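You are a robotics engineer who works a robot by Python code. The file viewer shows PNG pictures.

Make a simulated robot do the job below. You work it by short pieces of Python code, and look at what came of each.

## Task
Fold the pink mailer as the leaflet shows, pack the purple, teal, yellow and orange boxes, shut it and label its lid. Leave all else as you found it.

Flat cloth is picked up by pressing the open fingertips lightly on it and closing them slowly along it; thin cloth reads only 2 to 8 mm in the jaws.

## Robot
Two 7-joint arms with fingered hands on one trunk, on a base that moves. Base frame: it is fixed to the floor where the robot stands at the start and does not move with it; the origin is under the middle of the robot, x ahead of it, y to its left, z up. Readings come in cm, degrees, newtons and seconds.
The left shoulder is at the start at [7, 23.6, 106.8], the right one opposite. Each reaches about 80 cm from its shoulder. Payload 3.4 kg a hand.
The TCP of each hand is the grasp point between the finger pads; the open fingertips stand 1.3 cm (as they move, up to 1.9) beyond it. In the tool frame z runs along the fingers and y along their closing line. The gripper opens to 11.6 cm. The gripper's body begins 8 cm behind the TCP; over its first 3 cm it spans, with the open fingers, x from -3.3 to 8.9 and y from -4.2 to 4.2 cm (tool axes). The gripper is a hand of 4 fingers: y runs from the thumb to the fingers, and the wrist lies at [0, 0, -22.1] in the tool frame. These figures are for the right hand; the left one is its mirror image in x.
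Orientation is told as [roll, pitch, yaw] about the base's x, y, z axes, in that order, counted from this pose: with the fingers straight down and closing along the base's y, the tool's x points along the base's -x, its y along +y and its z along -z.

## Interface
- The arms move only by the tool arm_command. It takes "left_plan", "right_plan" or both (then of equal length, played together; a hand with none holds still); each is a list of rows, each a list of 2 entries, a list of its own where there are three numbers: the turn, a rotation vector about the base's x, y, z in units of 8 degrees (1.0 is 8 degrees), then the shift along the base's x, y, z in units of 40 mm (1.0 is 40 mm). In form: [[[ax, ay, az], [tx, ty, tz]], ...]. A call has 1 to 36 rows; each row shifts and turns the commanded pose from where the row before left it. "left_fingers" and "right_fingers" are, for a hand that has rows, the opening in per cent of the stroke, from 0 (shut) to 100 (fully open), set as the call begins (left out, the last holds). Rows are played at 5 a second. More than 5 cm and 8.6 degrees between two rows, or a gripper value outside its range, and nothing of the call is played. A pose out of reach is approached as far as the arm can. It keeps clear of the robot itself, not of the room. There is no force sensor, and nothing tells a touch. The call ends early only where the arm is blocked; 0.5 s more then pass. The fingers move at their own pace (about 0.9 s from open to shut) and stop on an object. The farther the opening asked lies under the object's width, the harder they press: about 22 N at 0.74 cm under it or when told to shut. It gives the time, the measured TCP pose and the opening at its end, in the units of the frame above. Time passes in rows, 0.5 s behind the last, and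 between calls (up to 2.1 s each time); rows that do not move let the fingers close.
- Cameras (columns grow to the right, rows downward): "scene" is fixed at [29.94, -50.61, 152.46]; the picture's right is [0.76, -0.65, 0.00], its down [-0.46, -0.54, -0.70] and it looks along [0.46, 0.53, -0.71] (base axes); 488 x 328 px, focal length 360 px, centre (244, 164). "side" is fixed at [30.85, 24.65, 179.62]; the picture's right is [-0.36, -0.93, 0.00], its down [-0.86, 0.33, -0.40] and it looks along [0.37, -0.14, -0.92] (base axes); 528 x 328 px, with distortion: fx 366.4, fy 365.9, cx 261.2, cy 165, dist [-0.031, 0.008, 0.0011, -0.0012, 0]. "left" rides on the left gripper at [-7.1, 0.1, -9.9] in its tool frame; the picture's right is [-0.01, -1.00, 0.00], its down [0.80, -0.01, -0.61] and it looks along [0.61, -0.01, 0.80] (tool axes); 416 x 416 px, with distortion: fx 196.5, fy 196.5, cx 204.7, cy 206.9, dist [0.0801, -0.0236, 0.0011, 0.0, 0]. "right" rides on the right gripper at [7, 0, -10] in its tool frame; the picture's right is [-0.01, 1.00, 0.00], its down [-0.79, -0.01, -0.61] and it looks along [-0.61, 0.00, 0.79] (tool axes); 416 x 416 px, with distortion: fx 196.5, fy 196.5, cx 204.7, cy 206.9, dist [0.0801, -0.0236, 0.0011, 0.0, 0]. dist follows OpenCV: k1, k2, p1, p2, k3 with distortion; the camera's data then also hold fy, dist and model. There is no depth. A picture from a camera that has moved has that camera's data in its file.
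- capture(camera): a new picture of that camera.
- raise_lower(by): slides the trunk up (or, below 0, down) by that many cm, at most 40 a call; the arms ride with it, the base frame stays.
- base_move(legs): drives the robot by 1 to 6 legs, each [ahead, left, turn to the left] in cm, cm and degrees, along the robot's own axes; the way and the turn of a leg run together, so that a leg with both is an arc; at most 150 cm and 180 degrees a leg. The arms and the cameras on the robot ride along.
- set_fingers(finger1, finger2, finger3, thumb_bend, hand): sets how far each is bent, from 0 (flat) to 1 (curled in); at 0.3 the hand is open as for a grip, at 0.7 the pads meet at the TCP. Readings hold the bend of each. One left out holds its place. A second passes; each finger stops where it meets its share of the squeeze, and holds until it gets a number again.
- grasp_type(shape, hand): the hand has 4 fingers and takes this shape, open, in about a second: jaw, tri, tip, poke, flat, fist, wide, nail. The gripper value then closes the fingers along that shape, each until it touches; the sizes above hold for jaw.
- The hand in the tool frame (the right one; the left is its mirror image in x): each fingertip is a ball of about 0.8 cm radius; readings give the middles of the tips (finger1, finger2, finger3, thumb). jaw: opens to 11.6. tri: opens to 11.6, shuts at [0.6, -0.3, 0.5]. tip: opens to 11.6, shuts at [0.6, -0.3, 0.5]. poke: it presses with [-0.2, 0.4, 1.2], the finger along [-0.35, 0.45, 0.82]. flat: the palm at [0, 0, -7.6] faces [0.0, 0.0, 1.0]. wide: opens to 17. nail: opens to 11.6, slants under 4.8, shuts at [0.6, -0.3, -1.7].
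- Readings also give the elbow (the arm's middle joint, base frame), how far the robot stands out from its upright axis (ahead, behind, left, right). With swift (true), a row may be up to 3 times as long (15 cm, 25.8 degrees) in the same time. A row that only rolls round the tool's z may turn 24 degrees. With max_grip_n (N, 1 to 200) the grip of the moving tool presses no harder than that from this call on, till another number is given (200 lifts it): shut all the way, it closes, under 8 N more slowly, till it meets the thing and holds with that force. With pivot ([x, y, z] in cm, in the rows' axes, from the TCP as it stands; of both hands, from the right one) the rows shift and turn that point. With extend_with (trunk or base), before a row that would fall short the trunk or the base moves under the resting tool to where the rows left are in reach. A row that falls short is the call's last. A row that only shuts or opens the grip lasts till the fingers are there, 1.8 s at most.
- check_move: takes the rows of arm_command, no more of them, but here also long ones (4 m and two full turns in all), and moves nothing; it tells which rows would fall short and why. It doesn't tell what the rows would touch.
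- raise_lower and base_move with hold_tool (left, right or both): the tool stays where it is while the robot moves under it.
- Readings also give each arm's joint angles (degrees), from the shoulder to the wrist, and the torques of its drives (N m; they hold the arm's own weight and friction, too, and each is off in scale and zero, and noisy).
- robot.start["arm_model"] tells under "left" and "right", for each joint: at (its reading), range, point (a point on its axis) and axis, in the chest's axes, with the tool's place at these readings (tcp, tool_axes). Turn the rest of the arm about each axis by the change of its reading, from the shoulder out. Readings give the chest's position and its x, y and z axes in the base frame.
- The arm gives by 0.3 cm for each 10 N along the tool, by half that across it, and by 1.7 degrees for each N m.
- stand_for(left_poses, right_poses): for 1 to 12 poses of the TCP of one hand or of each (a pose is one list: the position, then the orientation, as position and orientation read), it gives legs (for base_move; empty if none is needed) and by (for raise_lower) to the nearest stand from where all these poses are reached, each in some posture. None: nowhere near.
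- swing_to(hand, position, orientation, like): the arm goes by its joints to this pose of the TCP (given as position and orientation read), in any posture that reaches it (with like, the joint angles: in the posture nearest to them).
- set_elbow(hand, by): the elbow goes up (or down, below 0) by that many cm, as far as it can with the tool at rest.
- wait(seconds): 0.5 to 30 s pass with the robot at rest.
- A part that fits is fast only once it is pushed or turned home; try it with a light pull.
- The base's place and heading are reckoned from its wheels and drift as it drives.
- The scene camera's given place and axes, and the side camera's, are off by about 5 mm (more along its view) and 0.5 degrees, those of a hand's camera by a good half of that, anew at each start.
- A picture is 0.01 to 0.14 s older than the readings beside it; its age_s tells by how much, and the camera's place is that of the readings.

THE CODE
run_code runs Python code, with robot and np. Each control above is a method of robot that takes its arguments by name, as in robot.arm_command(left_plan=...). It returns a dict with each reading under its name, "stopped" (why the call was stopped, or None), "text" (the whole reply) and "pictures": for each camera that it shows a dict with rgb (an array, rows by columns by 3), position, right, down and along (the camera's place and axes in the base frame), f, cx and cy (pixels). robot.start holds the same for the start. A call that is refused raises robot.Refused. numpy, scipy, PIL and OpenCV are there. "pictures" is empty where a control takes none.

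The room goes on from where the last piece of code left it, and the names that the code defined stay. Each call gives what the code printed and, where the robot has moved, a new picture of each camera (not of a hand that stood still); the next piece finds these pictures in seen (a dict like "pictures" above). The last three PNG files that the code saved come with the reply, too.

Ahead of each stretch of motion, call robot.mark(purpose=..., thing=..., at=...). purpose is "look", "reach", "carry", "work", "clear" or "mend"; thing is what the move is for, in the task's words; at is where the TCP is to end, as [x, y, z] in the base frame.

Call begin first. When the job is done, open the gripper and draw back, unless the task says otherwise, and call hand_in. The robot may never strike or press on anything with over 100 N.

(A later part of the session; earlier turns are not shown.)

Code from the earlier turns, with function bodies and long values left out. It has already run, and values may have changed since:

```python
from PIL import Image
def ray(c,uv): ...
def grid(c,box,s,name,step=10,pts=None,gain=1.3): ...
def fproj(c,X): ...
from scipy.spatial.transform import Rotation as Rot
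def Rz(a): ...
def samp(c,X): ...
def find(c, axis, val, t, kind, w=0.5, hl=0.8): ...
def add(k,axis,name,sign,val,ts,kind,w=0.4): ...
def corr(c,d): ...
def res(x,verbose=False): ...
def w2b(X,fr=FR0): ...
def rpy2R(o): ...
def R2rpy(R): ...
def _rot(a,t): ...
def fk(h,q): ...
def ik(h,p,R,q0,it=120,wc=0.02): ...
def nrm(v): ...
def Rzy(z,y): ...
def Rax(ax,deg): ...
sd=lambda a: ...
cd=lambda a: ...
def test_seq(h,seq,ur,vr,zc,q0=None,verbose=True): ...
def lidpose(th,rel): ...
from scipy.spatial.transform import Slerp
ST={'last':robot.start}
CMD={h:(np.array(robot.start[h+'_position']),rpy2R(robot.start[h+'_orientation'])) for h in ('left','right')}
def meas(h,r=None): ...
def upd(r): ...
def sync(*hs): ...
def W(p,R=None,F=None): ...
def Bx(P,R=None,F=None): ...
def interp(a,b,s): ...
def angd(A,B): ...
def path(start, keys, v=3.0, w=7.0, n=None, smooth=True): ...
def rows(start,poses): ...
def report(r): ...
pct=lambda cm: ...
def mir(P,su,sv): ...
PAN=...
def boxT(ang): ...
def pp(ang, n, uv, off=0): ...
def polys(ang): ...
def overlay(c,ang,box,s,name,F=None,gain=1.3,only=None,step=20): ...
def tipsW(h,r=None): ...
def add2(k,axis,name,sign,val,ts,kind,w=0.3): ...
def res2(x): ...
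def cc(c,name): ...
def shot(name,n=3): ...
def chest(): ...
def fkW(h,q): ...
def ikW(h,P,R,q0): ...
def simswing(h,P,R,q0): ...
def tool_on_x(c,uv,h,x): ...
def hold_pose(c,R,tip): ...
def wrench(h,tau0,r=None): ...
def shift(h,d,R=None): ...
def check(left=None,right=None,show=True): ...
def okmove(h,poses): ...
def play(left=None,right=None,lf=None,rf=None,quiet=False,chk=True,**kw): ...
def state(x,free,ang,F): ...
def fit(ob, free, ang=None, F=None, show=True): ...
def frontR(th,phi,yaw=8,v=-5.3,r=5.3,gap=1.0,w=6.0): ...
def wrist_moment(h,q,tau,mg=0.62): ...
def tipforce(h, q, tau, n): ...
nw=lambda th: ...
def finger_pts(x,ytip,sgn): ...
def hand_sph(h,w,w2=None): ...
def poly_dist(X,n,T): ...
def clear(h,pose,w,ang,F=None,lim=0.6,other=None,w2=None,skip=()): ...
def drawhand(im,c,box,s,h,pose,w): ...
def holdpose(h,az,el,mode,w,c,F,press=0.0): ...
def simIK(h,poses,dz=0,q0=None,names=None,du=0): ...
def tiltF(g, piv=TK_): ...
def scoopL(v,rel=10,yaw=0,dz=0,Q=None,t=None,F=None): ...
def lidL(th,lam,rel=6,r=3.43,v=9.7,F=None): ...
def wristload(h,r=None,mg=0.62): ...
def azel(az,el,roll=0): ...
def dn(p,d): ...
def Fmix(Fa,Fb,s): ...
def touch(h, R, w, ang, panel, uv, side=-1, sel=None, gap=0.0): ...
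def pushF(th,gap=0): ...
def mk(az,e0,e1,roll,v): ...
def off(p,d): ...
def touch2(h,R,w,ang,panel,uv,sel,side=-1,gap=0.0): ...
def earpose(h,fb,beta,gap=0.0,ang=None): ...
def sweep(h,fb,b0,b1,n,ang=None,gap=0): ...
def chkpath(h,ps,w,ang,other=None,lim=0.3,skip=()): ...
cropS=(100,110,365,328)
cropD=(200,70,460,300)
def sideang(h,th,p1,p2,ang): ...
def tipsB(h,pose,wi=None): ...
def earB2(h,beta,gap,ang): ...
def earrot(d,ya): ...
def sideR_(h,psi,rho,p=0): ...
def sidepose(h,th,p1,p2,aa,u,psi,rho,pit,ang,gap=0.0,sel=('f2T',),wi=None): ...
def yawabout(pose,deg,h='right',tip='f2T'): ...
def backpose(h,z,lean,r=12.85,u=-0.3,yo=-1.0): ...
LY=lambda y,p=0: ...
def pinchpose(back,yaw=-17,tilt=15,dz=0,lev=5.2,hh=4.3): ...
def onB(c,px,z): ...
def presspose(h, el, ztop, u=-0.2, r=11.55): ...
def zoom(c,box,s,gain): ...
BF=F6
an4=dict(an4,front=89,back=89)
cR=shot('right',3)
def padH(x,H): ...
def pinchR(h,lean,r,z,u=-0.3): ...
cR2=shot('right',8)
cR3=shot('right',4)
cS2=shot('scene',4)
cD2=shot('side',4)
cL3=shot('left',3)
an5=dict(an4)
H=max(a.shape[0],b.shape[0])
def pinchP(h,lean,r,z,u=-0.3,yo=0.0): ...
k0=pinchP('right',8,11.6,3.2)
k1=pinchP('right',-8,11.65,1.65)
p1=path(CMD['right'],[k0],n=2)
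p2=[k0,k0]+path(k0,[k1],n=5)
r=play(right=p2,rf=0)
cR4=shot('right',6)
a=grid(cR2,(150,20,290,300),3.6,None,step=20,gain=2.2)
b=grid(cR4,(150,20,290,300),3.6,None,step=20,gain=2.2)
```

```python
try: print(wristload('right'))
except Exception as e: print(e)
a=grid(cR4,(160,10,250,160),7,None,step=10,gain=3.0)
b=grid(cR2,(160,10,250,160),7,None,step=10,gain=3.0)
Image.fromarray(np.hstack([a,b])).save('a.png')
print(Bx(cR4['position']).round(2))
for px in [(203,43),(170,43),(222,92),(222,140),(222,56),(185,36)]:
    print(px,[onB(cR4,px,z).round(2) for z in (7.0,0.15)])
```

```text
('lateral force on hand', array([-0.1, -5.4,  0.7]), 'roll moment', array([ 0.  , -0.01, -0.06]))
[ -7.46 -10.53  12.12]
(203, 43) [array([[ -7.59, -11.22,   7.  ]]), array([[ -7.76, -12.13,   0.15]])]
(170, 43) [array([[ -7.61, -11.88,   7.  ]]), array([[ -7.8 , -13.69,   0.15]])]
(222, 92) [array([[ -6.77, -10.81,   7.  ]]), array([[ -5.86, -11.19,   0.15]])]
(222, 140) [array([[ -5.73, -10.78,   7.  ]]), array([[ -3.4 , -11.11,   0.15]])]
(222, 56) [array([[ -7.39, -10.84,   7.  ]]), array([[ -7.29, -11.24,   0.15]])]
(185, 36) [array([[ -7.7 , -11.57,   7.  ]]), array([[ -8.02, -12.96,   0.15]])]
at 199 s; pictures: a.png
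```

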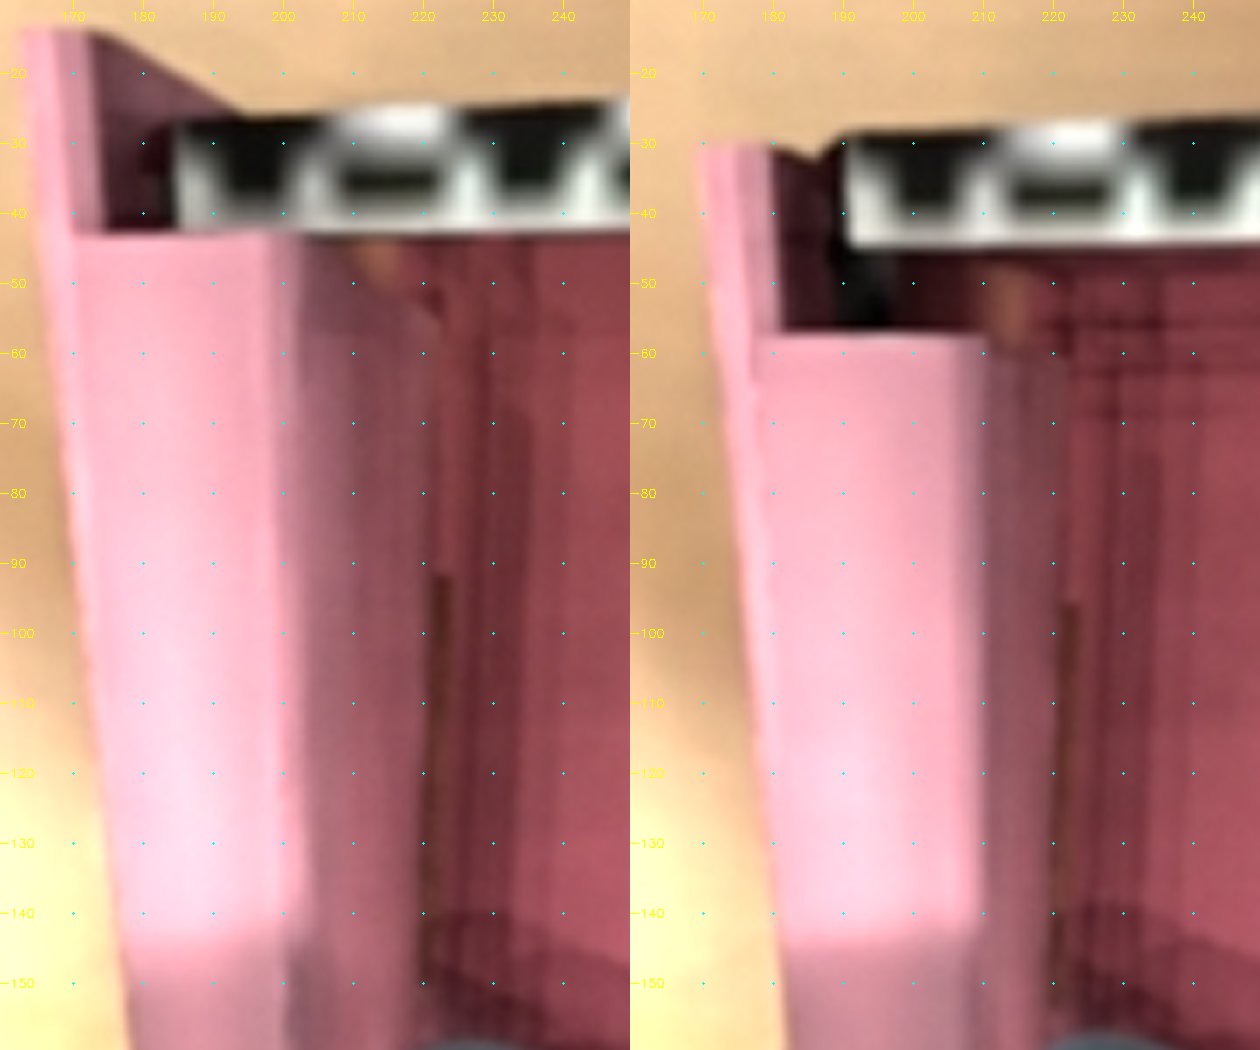

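```python
def br(c,x0,y0,x1,y1): return c['f32'][y0:y1,x0:x1].reshape(-1,3).mean(0).round(1)
for nm,c,sp in [('cR',cR,(245,90,262,130)),('cR2',cR2,(185,90,202,130)),('cR3',cR3,(165,90,180,130)),('cR4',cR4,(180,90,196,130))]:
    # same world patches on the floor of the box and on the table
    out=[]
    for q in [(-5.0,-7.0,0.15),(-6.0,-18.0,-0.1)]:
        px=fproj(c,W(np.array(q)))[0].round().astype(int); out.append(br(c,px[0]-4,px[1]-4,px[0]+5,px[1]+5))
    s=br(c,*sp); print(nm,'spine',s,'floor',out[0],'table',out[1],'ratio',(s/out[0]).round(2))
grid(cR4,(0,0,416,416),2.4,'a.png',step=0,gain=1.8)
```

```text
cR spine [95.5 65.4 70.3] floor [54.7 28.4 31.7] table [121.8 105.1  80.6] ratio [1.75 2.3  2.22]
cR2 spine [96.7 66.6 71.6] floor [58.4 30.1 33.7] table [130.8 112.8  86.6] ratio [1.66 2.21 2.12]
cR3 spine [94.2 64.9 69.7] floor [51.4 25.7 29. ] table [124.9 107.6  83.2] ratio [1.83 2.53 2.4 ]
cR4 spine [101.5  70.   75.3] floor [60.4 31.3 34.9] table [128.3 110.3  85.5] ratio [1.68 2.24 2.16]
at 199 s; pictures: a.png
```

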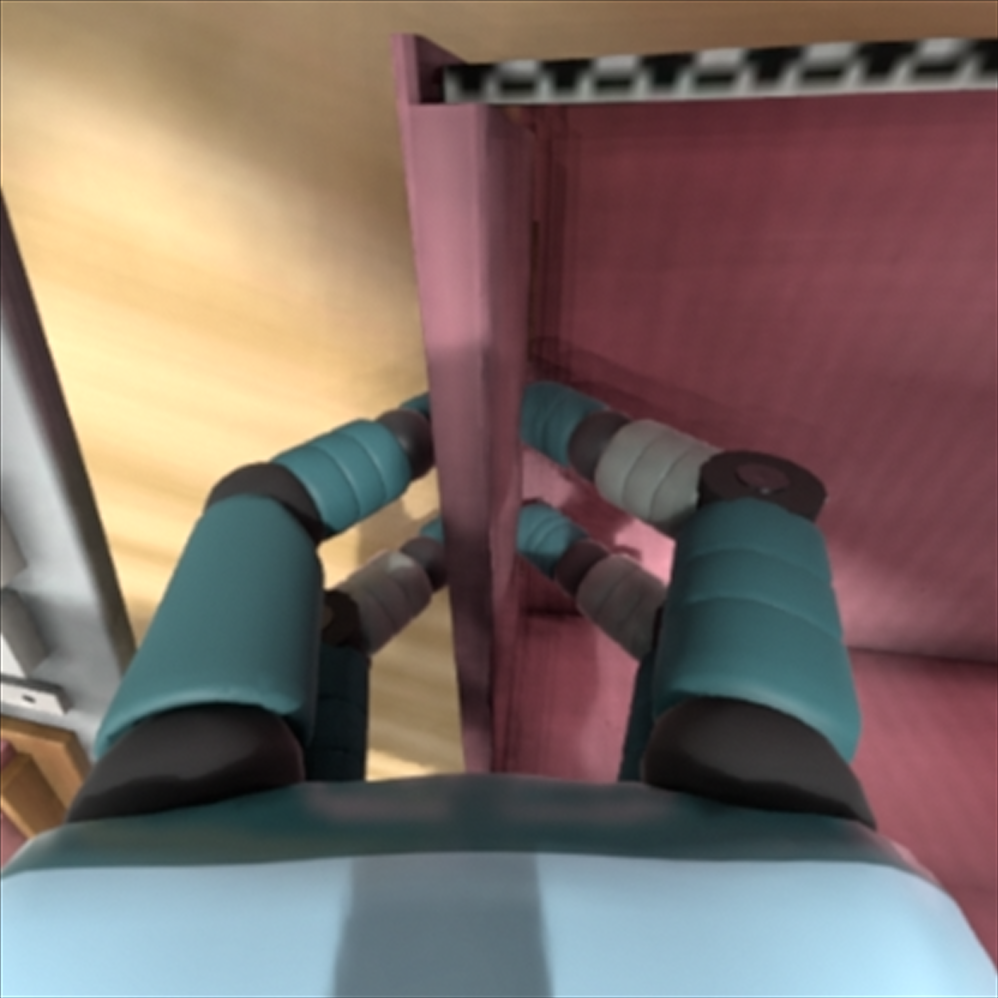

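```python
ims=[grid(c,b,14,None,step=10,gain=2.6) for c,b in [(cR,(235,40,290,85)),(cR2,(165,40,220,85)),(cR3,(145,35,200,80)),(cR4,(160,25,215,70))]]
Image.fromarray(np.vstack([np.hstack(ims[:2]),np.hstack(ims[2:])])).save('a.png')
for nm,c in [('cR',cR),('cR2',cR2),('cR3',cR3),('cR4',cR4)]: print(nm,Bx(c['position']).round(2))
```

```text
cR [ -7.62 -13.21  12.41]
cR2 [ -7.78 -10.32  12.33]
cR3 [ -7.48 -10.27  12.14]
cR4 [ -7.46 -10.53  12.12]
at 199 s; pictures: a.png
```

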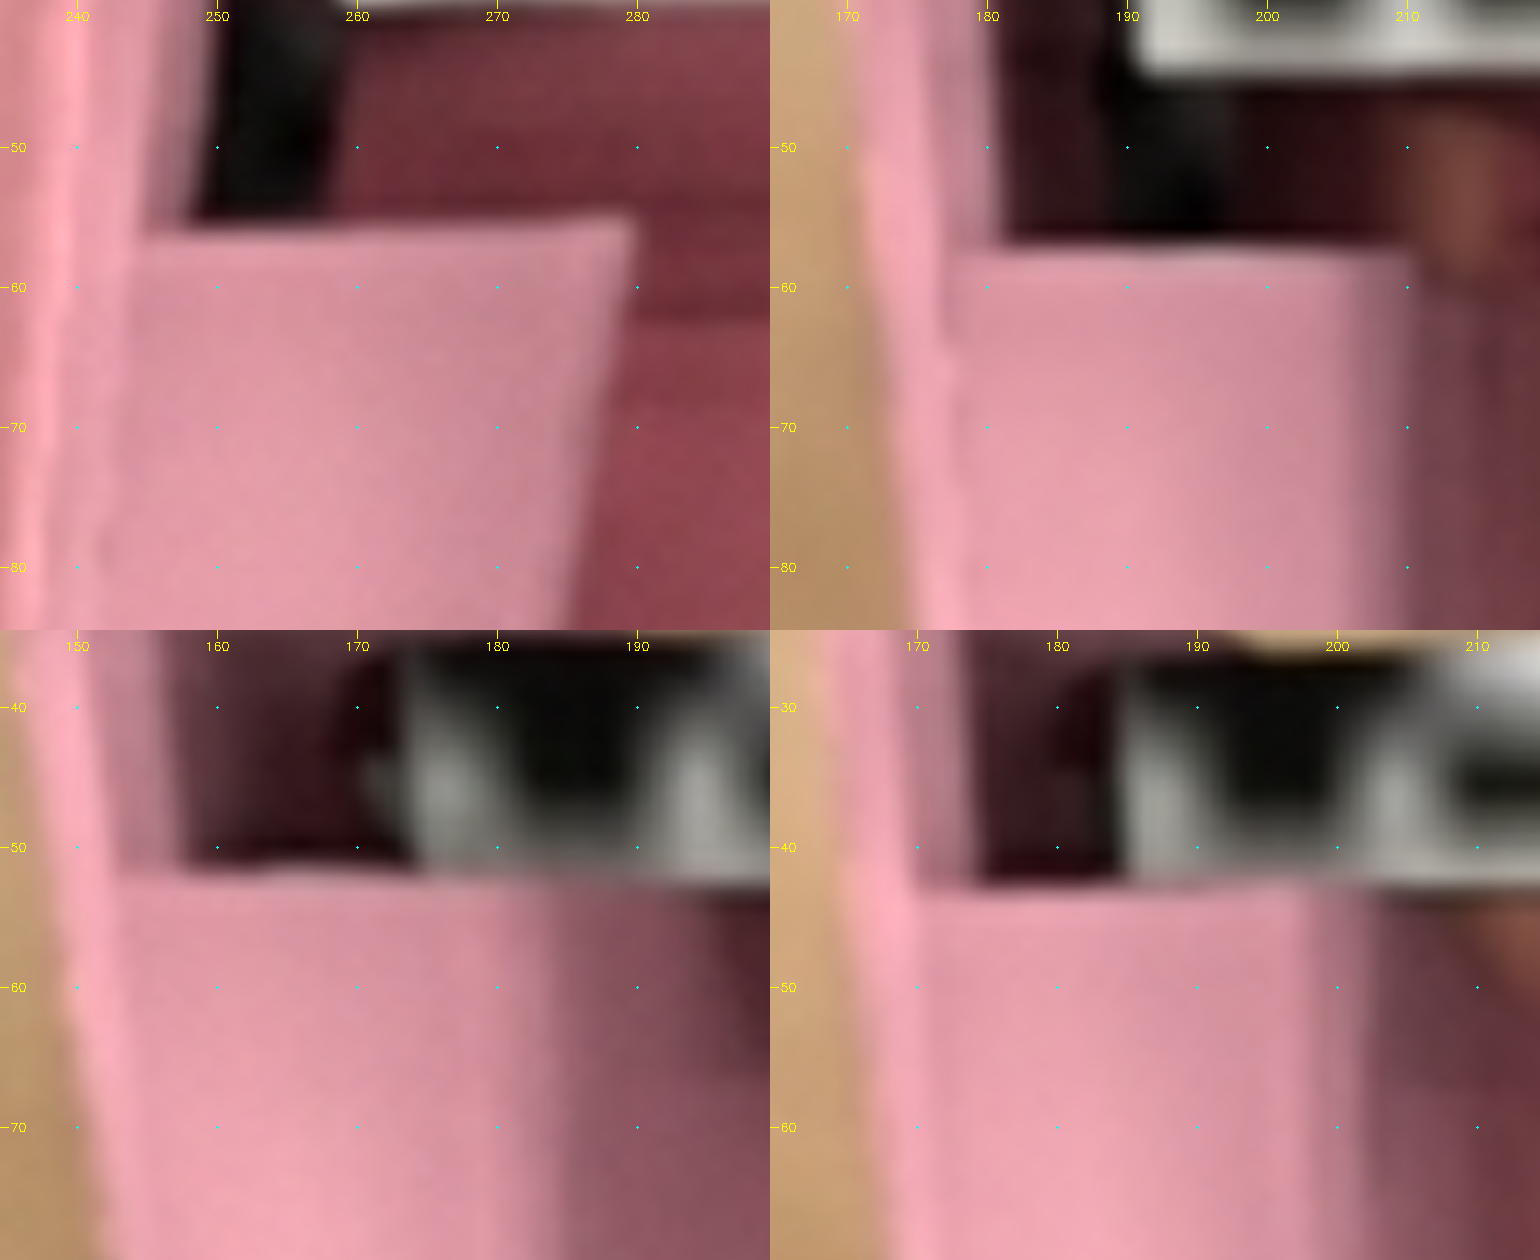

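```python
def vz(c,px):
    d=Rz(BF['a']).T@ray(c,np.array([px],float))[0]; o=Bx(c['position']); return o,d
for nm,c,p1,p2 in [('cR',cR,(248,55.5),(279.7,55.5)),('cR2',cR2,(181.2,57),(210.3,57)),('cR3',cR3,(157.7,52),(184.5,52)),('cR4',cR4,(174.5,42.5),(203,42.5))]:
    o,d1=vz(c,p1); _,d2=vz(c,p2); A=o+d1*(6.95-o[2])/d1[2]; B=o+d2*(6.95-o[2])/d2[2]; sl=d2[1]/d2[2]
    # inner crease: v = B_v + sl*dz ; distance from A
    out={w:float(np.degrees(np.arctan2(*(lambda dz:(dz,B[1]+sl*dz-A[1]))(max(np.roots([1+sl*sl,2*sl*(B[1]-A[1]),(B[1]-A[1])**2-w*w]).real))))).__round__(0) for w in (0.65,0.7,0.75)}
    print(nm,'A',A.round(2),'flat width',round(B[1]-A[1],3),'slope',round(sl,3),out)
```

```text
cR A [ -7.53 -11.35   6.95] flat width 0.749 slope -0.478 {0.65: 26.0, 0.7: 41.0, 0.75: 51.0}
cR2 A [ -7.67 -11.41   6.95] flat width 0.631 slope 0.086 {0.65: 10.0, 0.7: 21.0, 0.75: 28.0}
cR3 A [ -7.48 -11.83   6.95] flat width 0.565 slope 0.192 {0.65: 21.0, 0.7: 27.0, 0.75: 31.0}
cR4 A [ -7.61 -11.8    6.95] flat width 0.579 slope 0.134 {0.65: 20.0, 0.7: 27.0, 0.75: 32.0}
at 199 s; pictures: none, as the robot has not moved
```

```python
def forceest(h,tau0,r=None):
    r=r or ST['last']; q=r[h+'_joint angles']; P,R,pts,axs=fk(h,q); C=Rz(BF['a']).T@chest()[1]
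    J=np.array([np.cross(axs[i],(P-pts[i])/100) for i in range(7)]); dt=np.array(r[h+'_joint torques'])-np.array(tau0)
    w=np.array([1,1,1,1.5,4,4,4]); F=np.linalg.lstsq(J*w[:,None],-dt*w,rcond=None)[0]
    return (C@F).round(1),(J@F+dt).round(1)
print(forceest('right',[17.79,1.24,6.28,-0.08,-0.18,0.32,0.04]))
print(robot.start['arm_model']['right'])
print(ST['last']['text'])
```

```text
(array([-0.1, -7.1, 13.1]), array([-1.8, -2.1,  1.8, -0.4, -0.2,  0.3, -0.1]))
{'at': [37.77, 73.78, -20.68, 131.25, -87.91, 111.98, 139.68], 'range': [[-66.0, 170.0], [-23.0, 147.0], [-147.0, 147.0], [2.0, 144.0], [-164.0, 164.0], [-115.0, 115.0], [-172.0, 172.0]], 'point': [[6.73, -16.8, 0.04], [6.73, -23.49, 0.05], [8.14, -31.38, -1.75], [14.14, -49.48, -5.07], [22.11, -44.49, -1.31], [34.46, -29.89, 6.44], [34.49, -29.89, 0.94]], 'axis': [[0.0, -1.0, 0.0011], [-0.7889, -0.0007, -0.6145], [0.1716, -0.9604, -0.2193], [-0.2734, -0.2603, 0.926], [0.5985, 0.7076, 0.3756], [-0.7625, 0.6469, -0.0038], [0.0038, -0.0014, -1.0]], 'slides': [False, False, False, False, False, False, False], 'tcp': [34.55, -29.92, -15.7], 'tool_axes': [[-1.0, -0.0002, -0.0038], [-0.0002, 1.0, -0.0014], [0.0038, -0.0014, -1.0]], '_ax': array([[ 0.  , -1.  ,  0.  ],
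       [-0.79, -0.  , -0.61],
       [ 0.17, -0.96, -0.22],
       [-0.27, -0.26,  0.93],
       [ 0.6 ,  0.71,  0.38],
       [-0.76,  0.65, -0.  ],
       [ 0.  , -0.  , -1.  ]]), '_pt': array([[  6.73, -16.8 ,   0.04],
       [  6.73, -23.49,   0.05],
       [  8.14, -31.38,  -1.75],
       [ 14.14, -49.48,  -5.07],
       [ 22.11, -44.49,  -1.31],
       [ 34.46, -29.89,   6.44],
       [ 34.49, -29.89,   0.94]]), '_rg': array([[ -66.,  170.],
       [ -23.,  147.],
       [-147.,  147.],
       [   2.,  144.],
       [-164.,  164.],
       [-115.,  115.],
       [-172.,  172.]]), '_R': array([[-1., -0.,  0.],
       [-0.,  1., -0.],
       [-0., -0., -1.]])}
clock: 198.6
left_position: [51.07, -1.31, 78.83]
left_orientation: [0.1, 0.0, -154.0]
left_opening: 0.0
left_shape: jaw
left_bend: [0.68, 0.71, 0.7, 0.7]
left_fingertips: [[-1.91, 1.08, 0.32], [1.92, 0.66, 0.42], [1.86, -0.87, 0.43], [-1.88, -0.3, 0.33]]
left_joint angles: [35.1, 40.3, -68.6, 111.3, 46.8, -87.6, -8.2]
left_joint torques: [4.97, 0.71, 1.84, 2.43, 0.47, 0.68, 0.01]
left_elbow: [32.1, 22.76, 104.14]
right_position: [62.09, -24.69, 78.34]
right_orientation: [-7.6, 0.1, 25.4]
right_opening: 1.03
right_shape: jaw
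right_bend: [0.67, 0.66, 0.72, 0.75]
right_fingertips: [[1.9, 1.45, 0.11], [-1.93, 1.46, 0.1], [-1.9, -0.37, 0.34], [1.96, -0.44, 0.19]]
right_joint angles: [86.2, 21.3, -124.9, 91.4, -100.4, 60.3, 148.2]
right_joint torques: [10.25, -3.73, 7.1, 1.68, 0.49, -0.99, -0.06]
right_elbow: [54.27, -45.54, 118.66]
right joints allow a turn about the tool's z of: [20.0, -320.0]
trunk travel left (down, up): [-72.7, 21.3]
robot x, y, heading: [16.79, -19.0, 8.2]
stands out: [48.0, 26.3, 46.1, 38.9]
chest position: [16.96, -19.28, 121.96]
chest axes: [[0.9901, 0.1404, -0.0008], [-0.1404, 0.9901, 0.0008], [0.0009, -0.0006, 1.0]]
at 199 s; pictures: none, as the robot has not moved
```

```python
an5.update(front=90.5,back=90,sideR=90,spineR=66,innerR=114,earFR=90,earBR=90)
piv=np.array([0,0.53,0.25]); pm,Rm=Bx(*meas('right')); tipm=pm+Rm@piv; print('tip mid',tipm.round(2))
for lean in (9,14,20):
    R1=sideR_('right',90,90-lean,0); kR=W(np.array([-0.3,-11.45,2.15])-R1@piv,R1)
    for el in (30,36,42):
        for w in (8.6,9.4,10):
            kp=presspose('left',el,7.0,u=-0.25,r=11.35)
            print(lean,el,w,clear('left',kp,w,an5,lim=0.9,other=(kR,0.9),skip=('spineR','innerR','sideR','earFR','earBR')))
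```

```text
tip mid [ -0.19 -11.69   1.95]
9 30 8.6 {'front': ('f3p', 0.7), 'hand': ('thd', 'f1p', 1.4)}
9 30 9.4 {'front': ('f3p', 0.7), 'hand': ('thd', 'f1p', 1.7)}
9 30 10 {'front': ('f3p', 0.7), 'hand': ('thd', 'f1p', 1.8)}
9 36 8.6 {'front': ('f3p', 0.9), 'hand': ('thd', 'f1p', 1.4)}
9 36 9.4 {'front': ('f3d', 0.8), 'hand': ('thd', 'f1p', 1.7)}
9 36 10 {'front': ('f3n', 0.7), 'hand': ('thd', 'f1p', 1.9)}
9 42 8.6 {'hand': ('thd', 'f1p', 1.4)}
9 42 9.4 {'front': ('f3d', 0.8), 'hand': ('thd', 'f1p', 1.7)}
9 42 10 {'front': ('f3n', 0.7), 'hand': ('thd', 'f1p', 1.9)}
14 30 8.6 {'front': ('f3p', 0.7), 'hand': ('thd', 'f1p', 1.4)}
14 30 9.4 {'front': ('f3p', 0.7), 'hand': ('thd', 'f1p', 1.7)}
14 30 10 {'front': ('f3p', 0.7), 'hand': ('thd', 'f1p', 1.9)}
14 36 8.6 {'front': ('f3p', 0.9), 'hand': ('thd', 'f1p', 1.4)}
14 36 9.4 {'front': ('f3d', 0.8), 'hand': ('thd', 'f1p', 1.7)}
14 36 10 {'front': ('f3n', 0.7), 'hand': ('thd', 'f1p', 1.9)}
14 42 8.6 {'hand': ('thd', 'f1p', 1.4)}
14 42 9.4 {'front': ('f3d', 0.8), 'hand': ('thd', 'f1p', 1.7)}
14 42 10 {'front': ('f3n', 0.7), 'hand': ('thd', 'f1p', 1.9)}
20 30 8.6 {'front': ('f3p', 0.7), 'hand': ('thd', 'f1p', 1.4)}
20 30 9.4 {'front': ('f3p', 0.7), 'hand': ('thd', 'f1p', 1.7)}
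20 30 10 {'front': ('f3p', 0.7), 'hand': ('thd', 'f1p', 1.9)}
20 36 8.6 {'front': ('f3p', 0.9), 'hand': ('thd', 'f1p', 1.4)}
20 36 9.4 {'front': ('f3d', 0.8), 'hand': ('thd', 'f1p', 1.7)}
20 36 10 {'front': ('f3n', 0.7), 'hand': ('thd', 'f1p', 1.9)}
20 42 8.6 {'hand': ('thd', 'f1p', 1.4)}
20 42 9.4 {'front': ('f3d', 0.8), 'hand': ('thd', 'f1p', 1.7)}
20 42 10 {'front': ('f3n', 0.7), 'hand': ('thd', 'f1p', 2.0)}
at 199 s; pictures: none, as the robot has not moved
```

```python
R1=sideR_('right',90,81,0); kR=W(np.array([-0.25,-11.6,1.85])-R1@piv,R1)
kp=presspose('left',36,7.9,u=-0.1,r=11.38); s0=CMD['left']
def mixR(A,B,t): return Slerp([0,1],Rot.from_matrix([A,B]))(t).as_matrix()
keys=[(W(np.array([-0.3,12.6,8.6])),mixR(s0[1],kp[1],0.2)),(W(np.array([-1.2,3,11.5])),mixR(s0[1],kp[1],0.6)),(W(np.array([-0.2,-7.5,10.8])),mixR(s0[1],kp[1],0.95)),kp]
pl=path(s0,keys,v=3.2,w=7.8); print(len(pl), okmove('left',pl))
chkpath('left',pl,9.2,an5,other=(kR,0.9),lim=0.7)
pr=path(CMD['right'],[kR],n=4); print(okmove('right',pr),Bx(kR[0]),Bx(kp[0]))
try: print(simIK('left',pl))
except Exception as e: print(e)
```

```text
14 ('14', 'the arm would meet the other arm')
  row 11 [-0.32 -6.07 11.01] {'hand': ('f1T', 'body', 1.7)}
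  row 12 [-0.17 -8.09 10.44] {'hand': ('f1T', 'body', 1.4)}
  row 13 [-0.1  -9.86  7.46] {'spineR': ('f1T', 0.6), 'innerR': ('f1T', 0.6), 'hand': ('thd', 'body', 1.5)}
ok [ -0.25 -12.16   2.01] [-0.1  -9.86  7.46]
left 0 err 0.0 0.0 q [ 56.  46. -87. 113.  63. -77.   3.] elb [-20.  41.  34.] wr [-7. 14. 27.]
left 1 err 0.0 0.0 q [ 58.  48. -86. 116.  68. -75.   8.] elb [-20.  42.  35.] wr [-6. 16. 30.]
left 2 err 0.0 0.0 q [ 57.  50. -83. 116.  72. -73.  11.] elb [-20.  43.  36.] wr [-6. 17. 30.]
left 3 err 0.0 0.0 q [ 56.  51. -81. 116.  75. -70.  16.] elb [-21.  43.  35.] wr [-6. 17. 31.]
left 4 err 0.0 0.0 q [ 55.  50. -79. 116.  77. -67.  21.] elb [-21.  43.  35.] wr [-5. 17. 31.]
left 5 err 0.0 0.0 q [ 52.  49. -76. 115.  77. -65.  26.] elb [-21.  42.  34.] wr [-5. 16. 31.]
left 6 err 0.0 0.0 q [ 50.  47. -74. 114.  77. -62.  32.] elb [-21.  42.  33.] wr [-5. 16. 30.]
left 7 err 0.0 0.0 q [ 46.  45. -71. 113.  75. -59.  37.] elb [-21.  41.  32.] wr [-5. 15. 30.]
left 8 err 0.0 0.0 q [ 43.  42. -69. 111.  73. -56.  43.] elb [-21.  40.  30.] wr [-5. 14. 29.]
left 9 err 0.0 0.0 q [ 40.  39. -67. 109.  70. -52.  49.] elb [-22.  39.  29.] wr [-5. 13. 28.]
left 10 err 0.0 0.0 q [ 37.  36. -65. 107.  67. -49.  55.] elb [-22.  38.  28.] wr [-5. 12. 27.]
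left 11 err 0.0 0.0 q [ 34.  32. -64. 105.  62. -45.  61.] elb [-22.  36.  26.] wr [-6. 11. 25.]
left 12 err 0.0 0.0 q [ 32.  29. -63. 102.  57. -42.  67.] elb [-23.  35.  25.] wr [-6.  9. 24.]
left 13 err 0.0 0.0 q [ 29.  24. -64.  95.  55. -36.  67.] elb [-23.  32.  24.] wr [-6.  8. 20.]
[ 29.1   24.03 -63.89  95.06  54.99 -36.28  66.92]
at 199 s; pictures: scene, side
```

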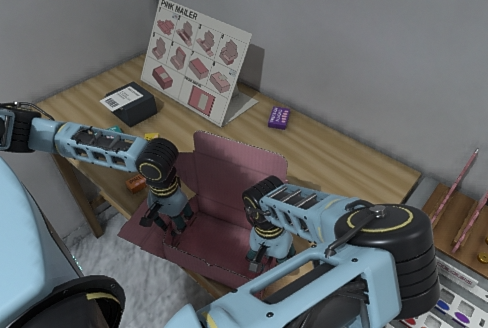

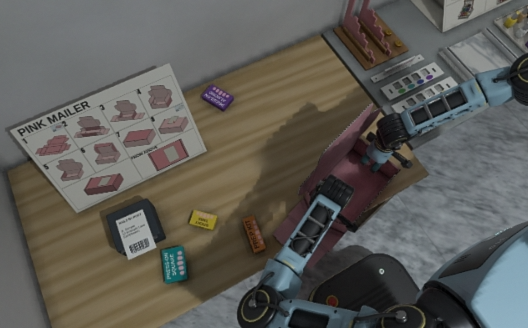

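```python
keys=[(W(np.array([-0.3,12.6,8.8])),mixR(s0[1],kp[1],0.2)),(W(np.array([-1.0,3.5,10.5])),mixR(s0[1],kp[1],0.62)),(W(np.array([-0.15,-5.5,8.8])),kp[1])]
pl=path(s0,keys,v=3.2,w=7.9); print(len(pl)); chkpath('left',pl,9.2,an5,other=(kR,0.9),lim=0.7)
kR=W(np.array([-0.25,-11.6,1.95])-R1@piv,R1); pr=path(CMD['right'],[kR],n=5)
robot.mark(purpose='reach',thing='top of the right double wall of the pink mailer',at=[float(x) for x in pl[-1][0]])
r=play(left=pl,right=pr,lf=pct(9.2))
cL5=shot('left',4); cR5=shot('right',3)
grid(cL5,(0,0,416,416),2.4,'a.png',step=0,gain=1.9); grid(cR5,(0,0,416,416),2.4,'b.png',step=0,gain=1.8)
```

```text
13
  row 5 [-0.87  7.5  10.25] {'earFL': ('f3n', 0.5)}
t 202.1 stopped None
left box [ 0.   -5.5   8.57] z [ 0.01 -0.81 -0.59] y [1. 0. 0.] err [ 0.15 -0.   -0.23] 0.4 open 9.2 q [ 12.  24. -44. 105.  53. -48.  55.] elb [-14.  39.  21.] tau [6.24, -2.15, 2.24, 5.71, 0.37, 0.66, 0.16]
right box [ -0.13 -12.52   2.12] z [-0.    0.16 -0.99] y [0.01 0.99 0.16] err [ 0.12 -0.35  0.  ] 0.3 open 0.97 q [  82.   32. -119.   91.  -90.   51.  130.] elb [-20. -31.  41.] tau [15.19, 1.42, 5.46, -0.02, -0.13, 0.16, 0.03]
at 202 s; pictures: scene, right, left, side, a.png, b.png
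```

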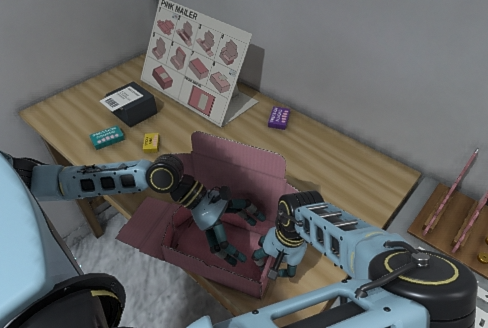

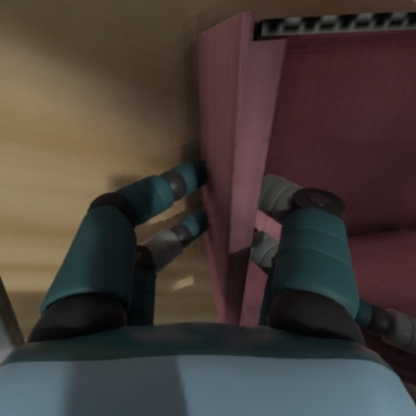

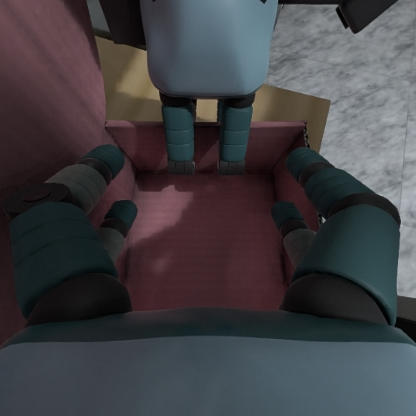

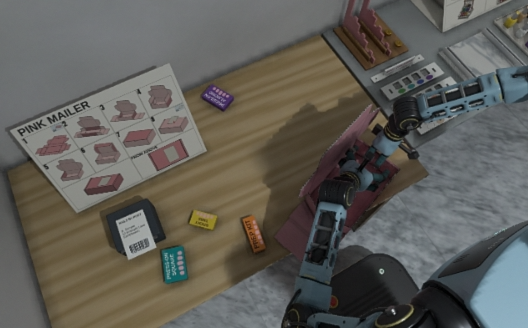

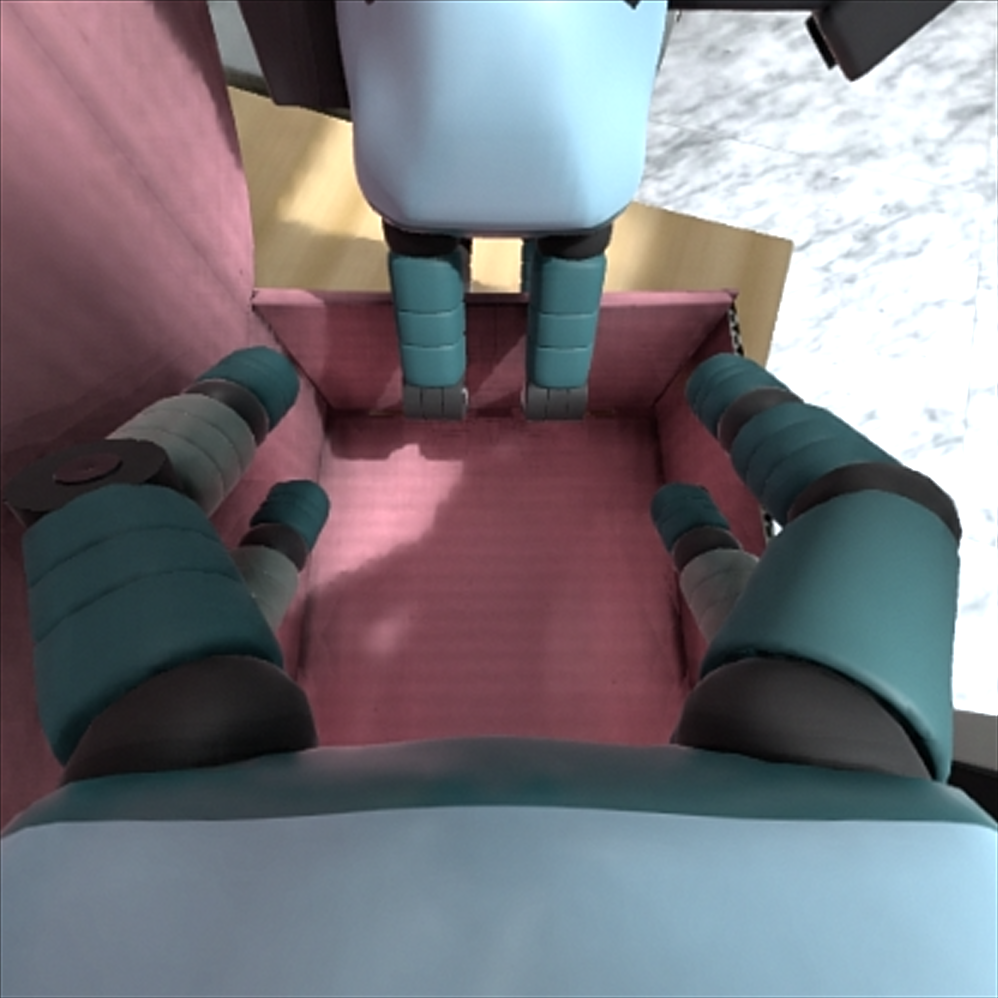

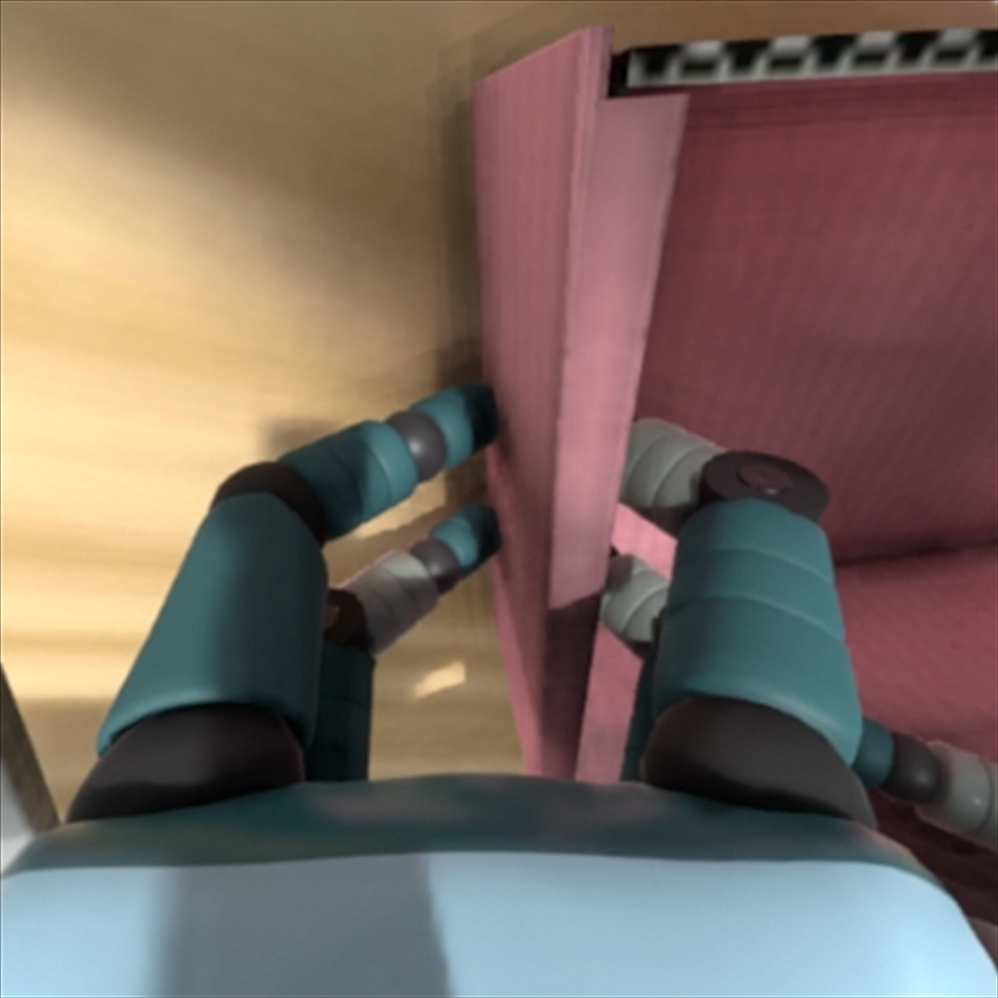

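```python
a=grid(cL5,(95,110,325,190),6,None,step=10,gain=2.4); b=grid(cR5,(215,0,330,60),12,None,step=10,gain=2.4)
Image.fromarray(np.vstack([a,b])).save('a.png')
print(Bx(cL5['position']).round(2),Bx(cR5['position']).round(2)); print(ST['last']['chest position'],ST['last']['right_fingertips'],ST['last']['left_fingertips'])
```

```text
[ 0.24 -1.34 19.9 ] [ -7.3  -13.64  12.11]
[17.1, -19.09, 122.04] [[1.9, 1.67, 0.29], [-1.95, 1.81, 0.32], [-1.86, -0.09, 0.13], [1.9, -0.19, 0.07]] [[-1.9, 5.45, 0.51], [1.91, 5.44, 0.51], [1.89, -5.39, 0.52], [-1.79, -5.37, 0.61]]
at 202 s; pictures: a.png
```

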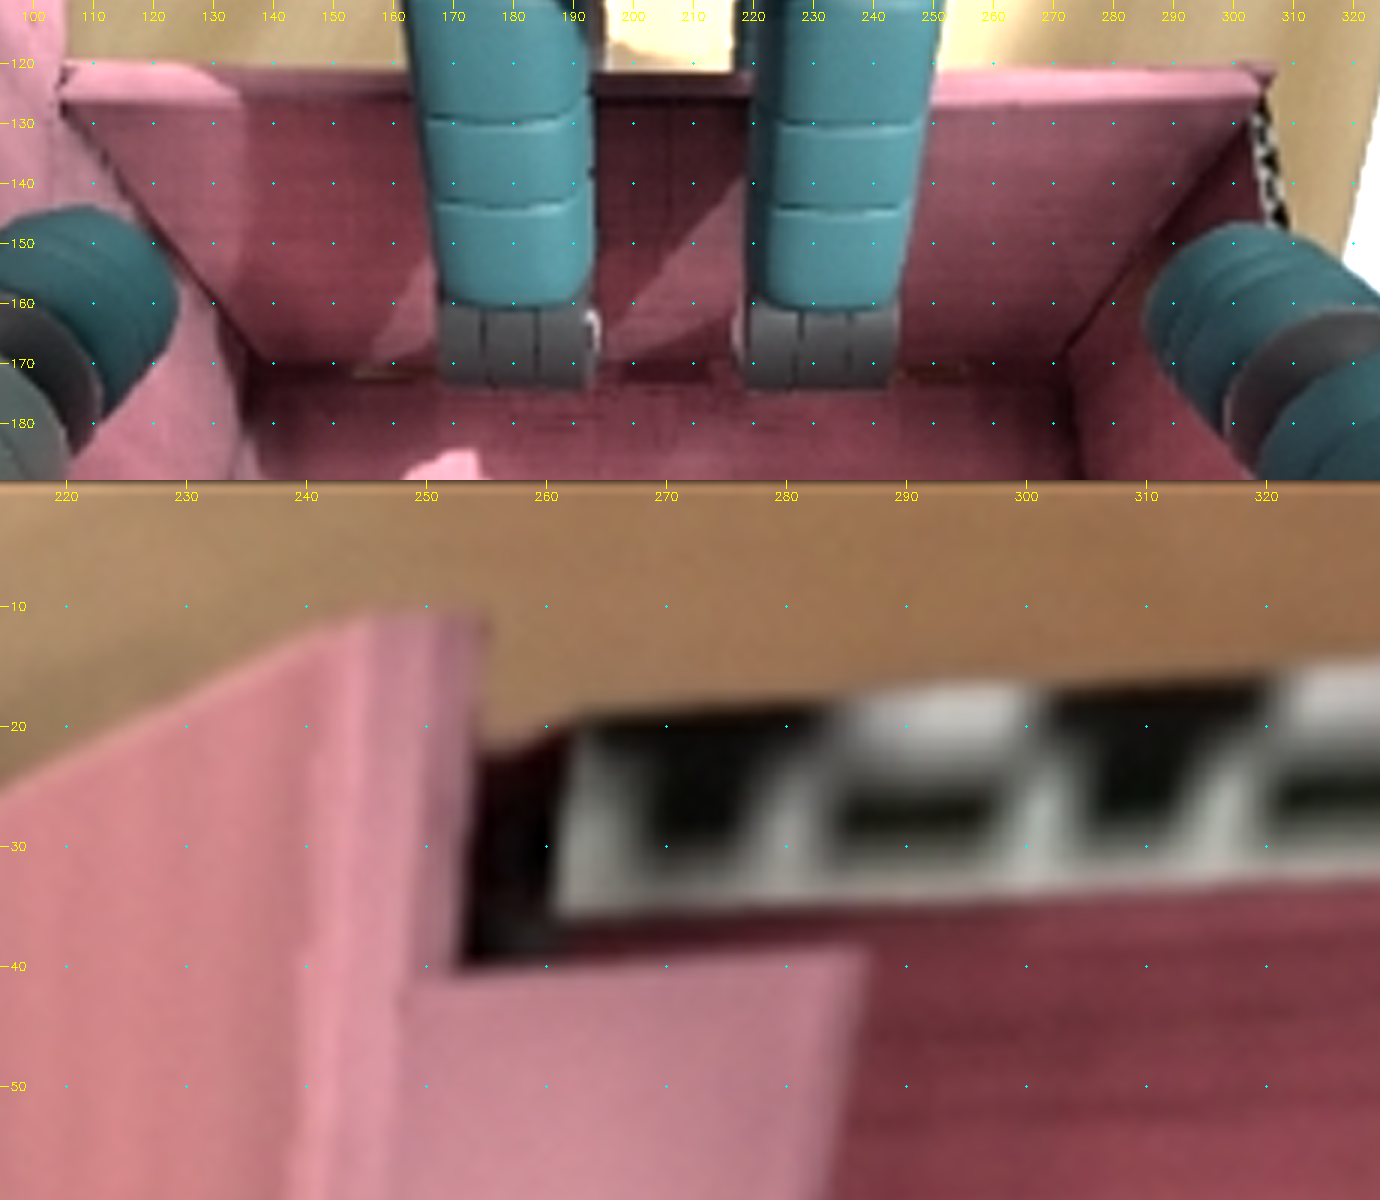

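```python
def line_vz(c,px):
    o,d=vz(c,px); return o[1:],d[1:]
def isect(a,b):
    t=np.linalg.solve(np.array([a[1],-b[1]]).T,b[0]-a[0]); return a[0]+t[0]*a[1]
for pl_,pr_,nm in [((250,125.6),(281.5,39),'crease 2'),((250,121.9),(247,41),'crease 1')]:
    print(nm,isect(line_vz(cL5,pl_),line_vz(cR5,pr_)).round(2))
for px in [(105,126),(303,124),(135,172),(273,172),(160,172.5),(250,172.5),(160,170.5),(205,168.5)]:
    print(px,onB(cL5,px,7.2).round(2),onB(cL5,px,0.12).round(2))
print(tipsB('left',meas('left')))
```

```text
crease 2 [-11.39   7.39]
crease 1 [-11.96   7.09]
(105, 126) [[  7.62 -11.29   7.2 ]] [[ 11.73 -16.84   0.12]]
(303, 124) [[ -7.13 -11.65   7.2 ]] [[-11.25 -17.4    0.12]]
(135, 172) [[ 5.09 -7.61  7.2 ]] [[  7.79 -11.1    0.12]]
(273, 172) [[-4.61 -7.71  7.2 ]] [[ -7.32 -11.26   0.12]]
(160, 172.5) [[ 3.36 -7.6   7.2 ]] [[  5.09 -11.09   0.12]]
(250, 172.5) [[-3.   -7.66  7.2 ]] [[ -4.81 -11.19   0.12]]
(160, 170.5) [[ 3.37 -7.75  7.2 ]] [[  5.11 -11.33   0.12]]
(205, 168.5) [[ 0.19 -7.95  7.2 ]] [[  0.15 -11.64   0.12]]
{'f1': [5.0, -7.0, 9.8], 'f2': [5.0, -4.8, 6.8], 'f3': [-0.8, -4.8, 6.7], 'th': [-0.8, -7.0, 9.8]}
at 202 s; pictures: none, as the robot has not moved
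```

```python
ka=presspose('left',36,8.0,u=-0.05,r=11.5); kb=presspose('left',36,6.15,u=-0.05,r=11.5)
pl=path(CMD['left'],[ka],n=2)+path(ka,[kb],n=4)+[kb]
kR2=(CMD['right'][0]+np.array([0,0,-0.3]),CMD['right'][1]); pr=[CMD['right']]*3+path(CMD['right'],[kR2],n=3)
print(check(pl,pr+[kR2],show=False))
robot.mark(purpose='work',thing='top of the right double wall of the pink mailer: press the tabs home',at=[float(x) for x in kb[0]])
r=play(left=pl,right=pr,max_grip_n=11)
print(r['text'])
cL6=shot('left',4); cR6=shot('right',3)
grid(cL6,(0,0,416,416),2.4,'a.png',step=0,gain=1.9)
a=grid(cR5,(215,0,330,60),12,None,step=10,gain=2.4); b=grid(cR6,(215,0,330,60),12,None,step=10,gain=2.4)
Image.fromarray(np.vstack([a,b])).save('b.png')
```

```text
True
t 204.1 stopped None
left box [-0.06 -9.97  6.56] z [ 0.   -0.82 -0.57] y [ 1.   -0.    0.01] err [-0.01  0.01  0.85] 1.4 open 9.2 q [ 15.  16. -48.  94.  52. -44.  52.] elb [-14.  35.  21.] tau [-0.08, 7.0, -2.16, -3.93, -1.89, -4.29, 0.05]
right box [ -0.16 -12.54   2.07] z [-0.    0.16 -0.99] y [0.01 0.99 0.16] err [ 0.09 -0.38  0.25] 0.5 open 1.0 q [  82.   32. -119.   90.  -90.   50.  130.] elb [-20. -31.  41.] tau [9.73, -1.01, 2.9, 1.05, 0.32, 0.39, -0.05]
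clock: 204.1
left_position: [61.24, -22.65, 82.63]
left_orientation: [0.7, -55.3, -64.6]
left_opening: 9.2
left_shape: jaw
left_bend: [0.38, 0.38, 0.39, 0.38]
left_fingertips: [[-1.93, 5.41, 0.38], [1.91, 5.44, 0.51], [1.89, -5.39, 0.52], [-2.03, -5.54, 0.52]]
left_joint angles: [15.4, 15.5, -47.5, 93.5, 51.9, -44.2, 51.8]
left_joint torques: [-0.08, 7.0, -2.16, -3.93, -1.89, -4.29, 0.05]
left_elbow: [28.42, 11.77, 96.62]
right_position: [62.28, -25.0, 78.14]
right_orientation: [9.0, 0.2, 25.6]
right_opening: 1.0
right_shape: jaw
right_bend: [0.64, 0.63, 0.73, 0.76]
right_fingertips: [[1.91, 1.78, 0.31], [-1.87, 1.92, 0.31], [-1.9, -0.24, 0.21], [1.87, -0.36, 0.23]]
right_joint angles: [81.8, 32.4, -119.4, 90.2, -90.0, 50.5, 129.6]
right_joint torques: [9.73, -1.01, 2.9, 1.05, 0.32, 0.39, -0.05]
right_elbow: [52.86, -50.51, 117.08]
left joints allow a turn about the tool's z of: [360.0, -110.0]
right joints allow a turn about the tool's z of: [40.0, -300.0]
trunk travel left (down, up): [-72.7, 21.3]
robot x, y, heading: [16.79, -19.0, 8.2]
stands out: [50.4, 26.3, 36.1, 43.7]
chest position: [16.88, -19.12, 122.14]
chest axes: [[0.9901, 0.1405, 0.0004], [-0.1405, 0.9901, -0.0004], [-0.0004, 0.0004, 1.0]]
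at 204 s; pictures: scene, left, side, a.png, b.png
```

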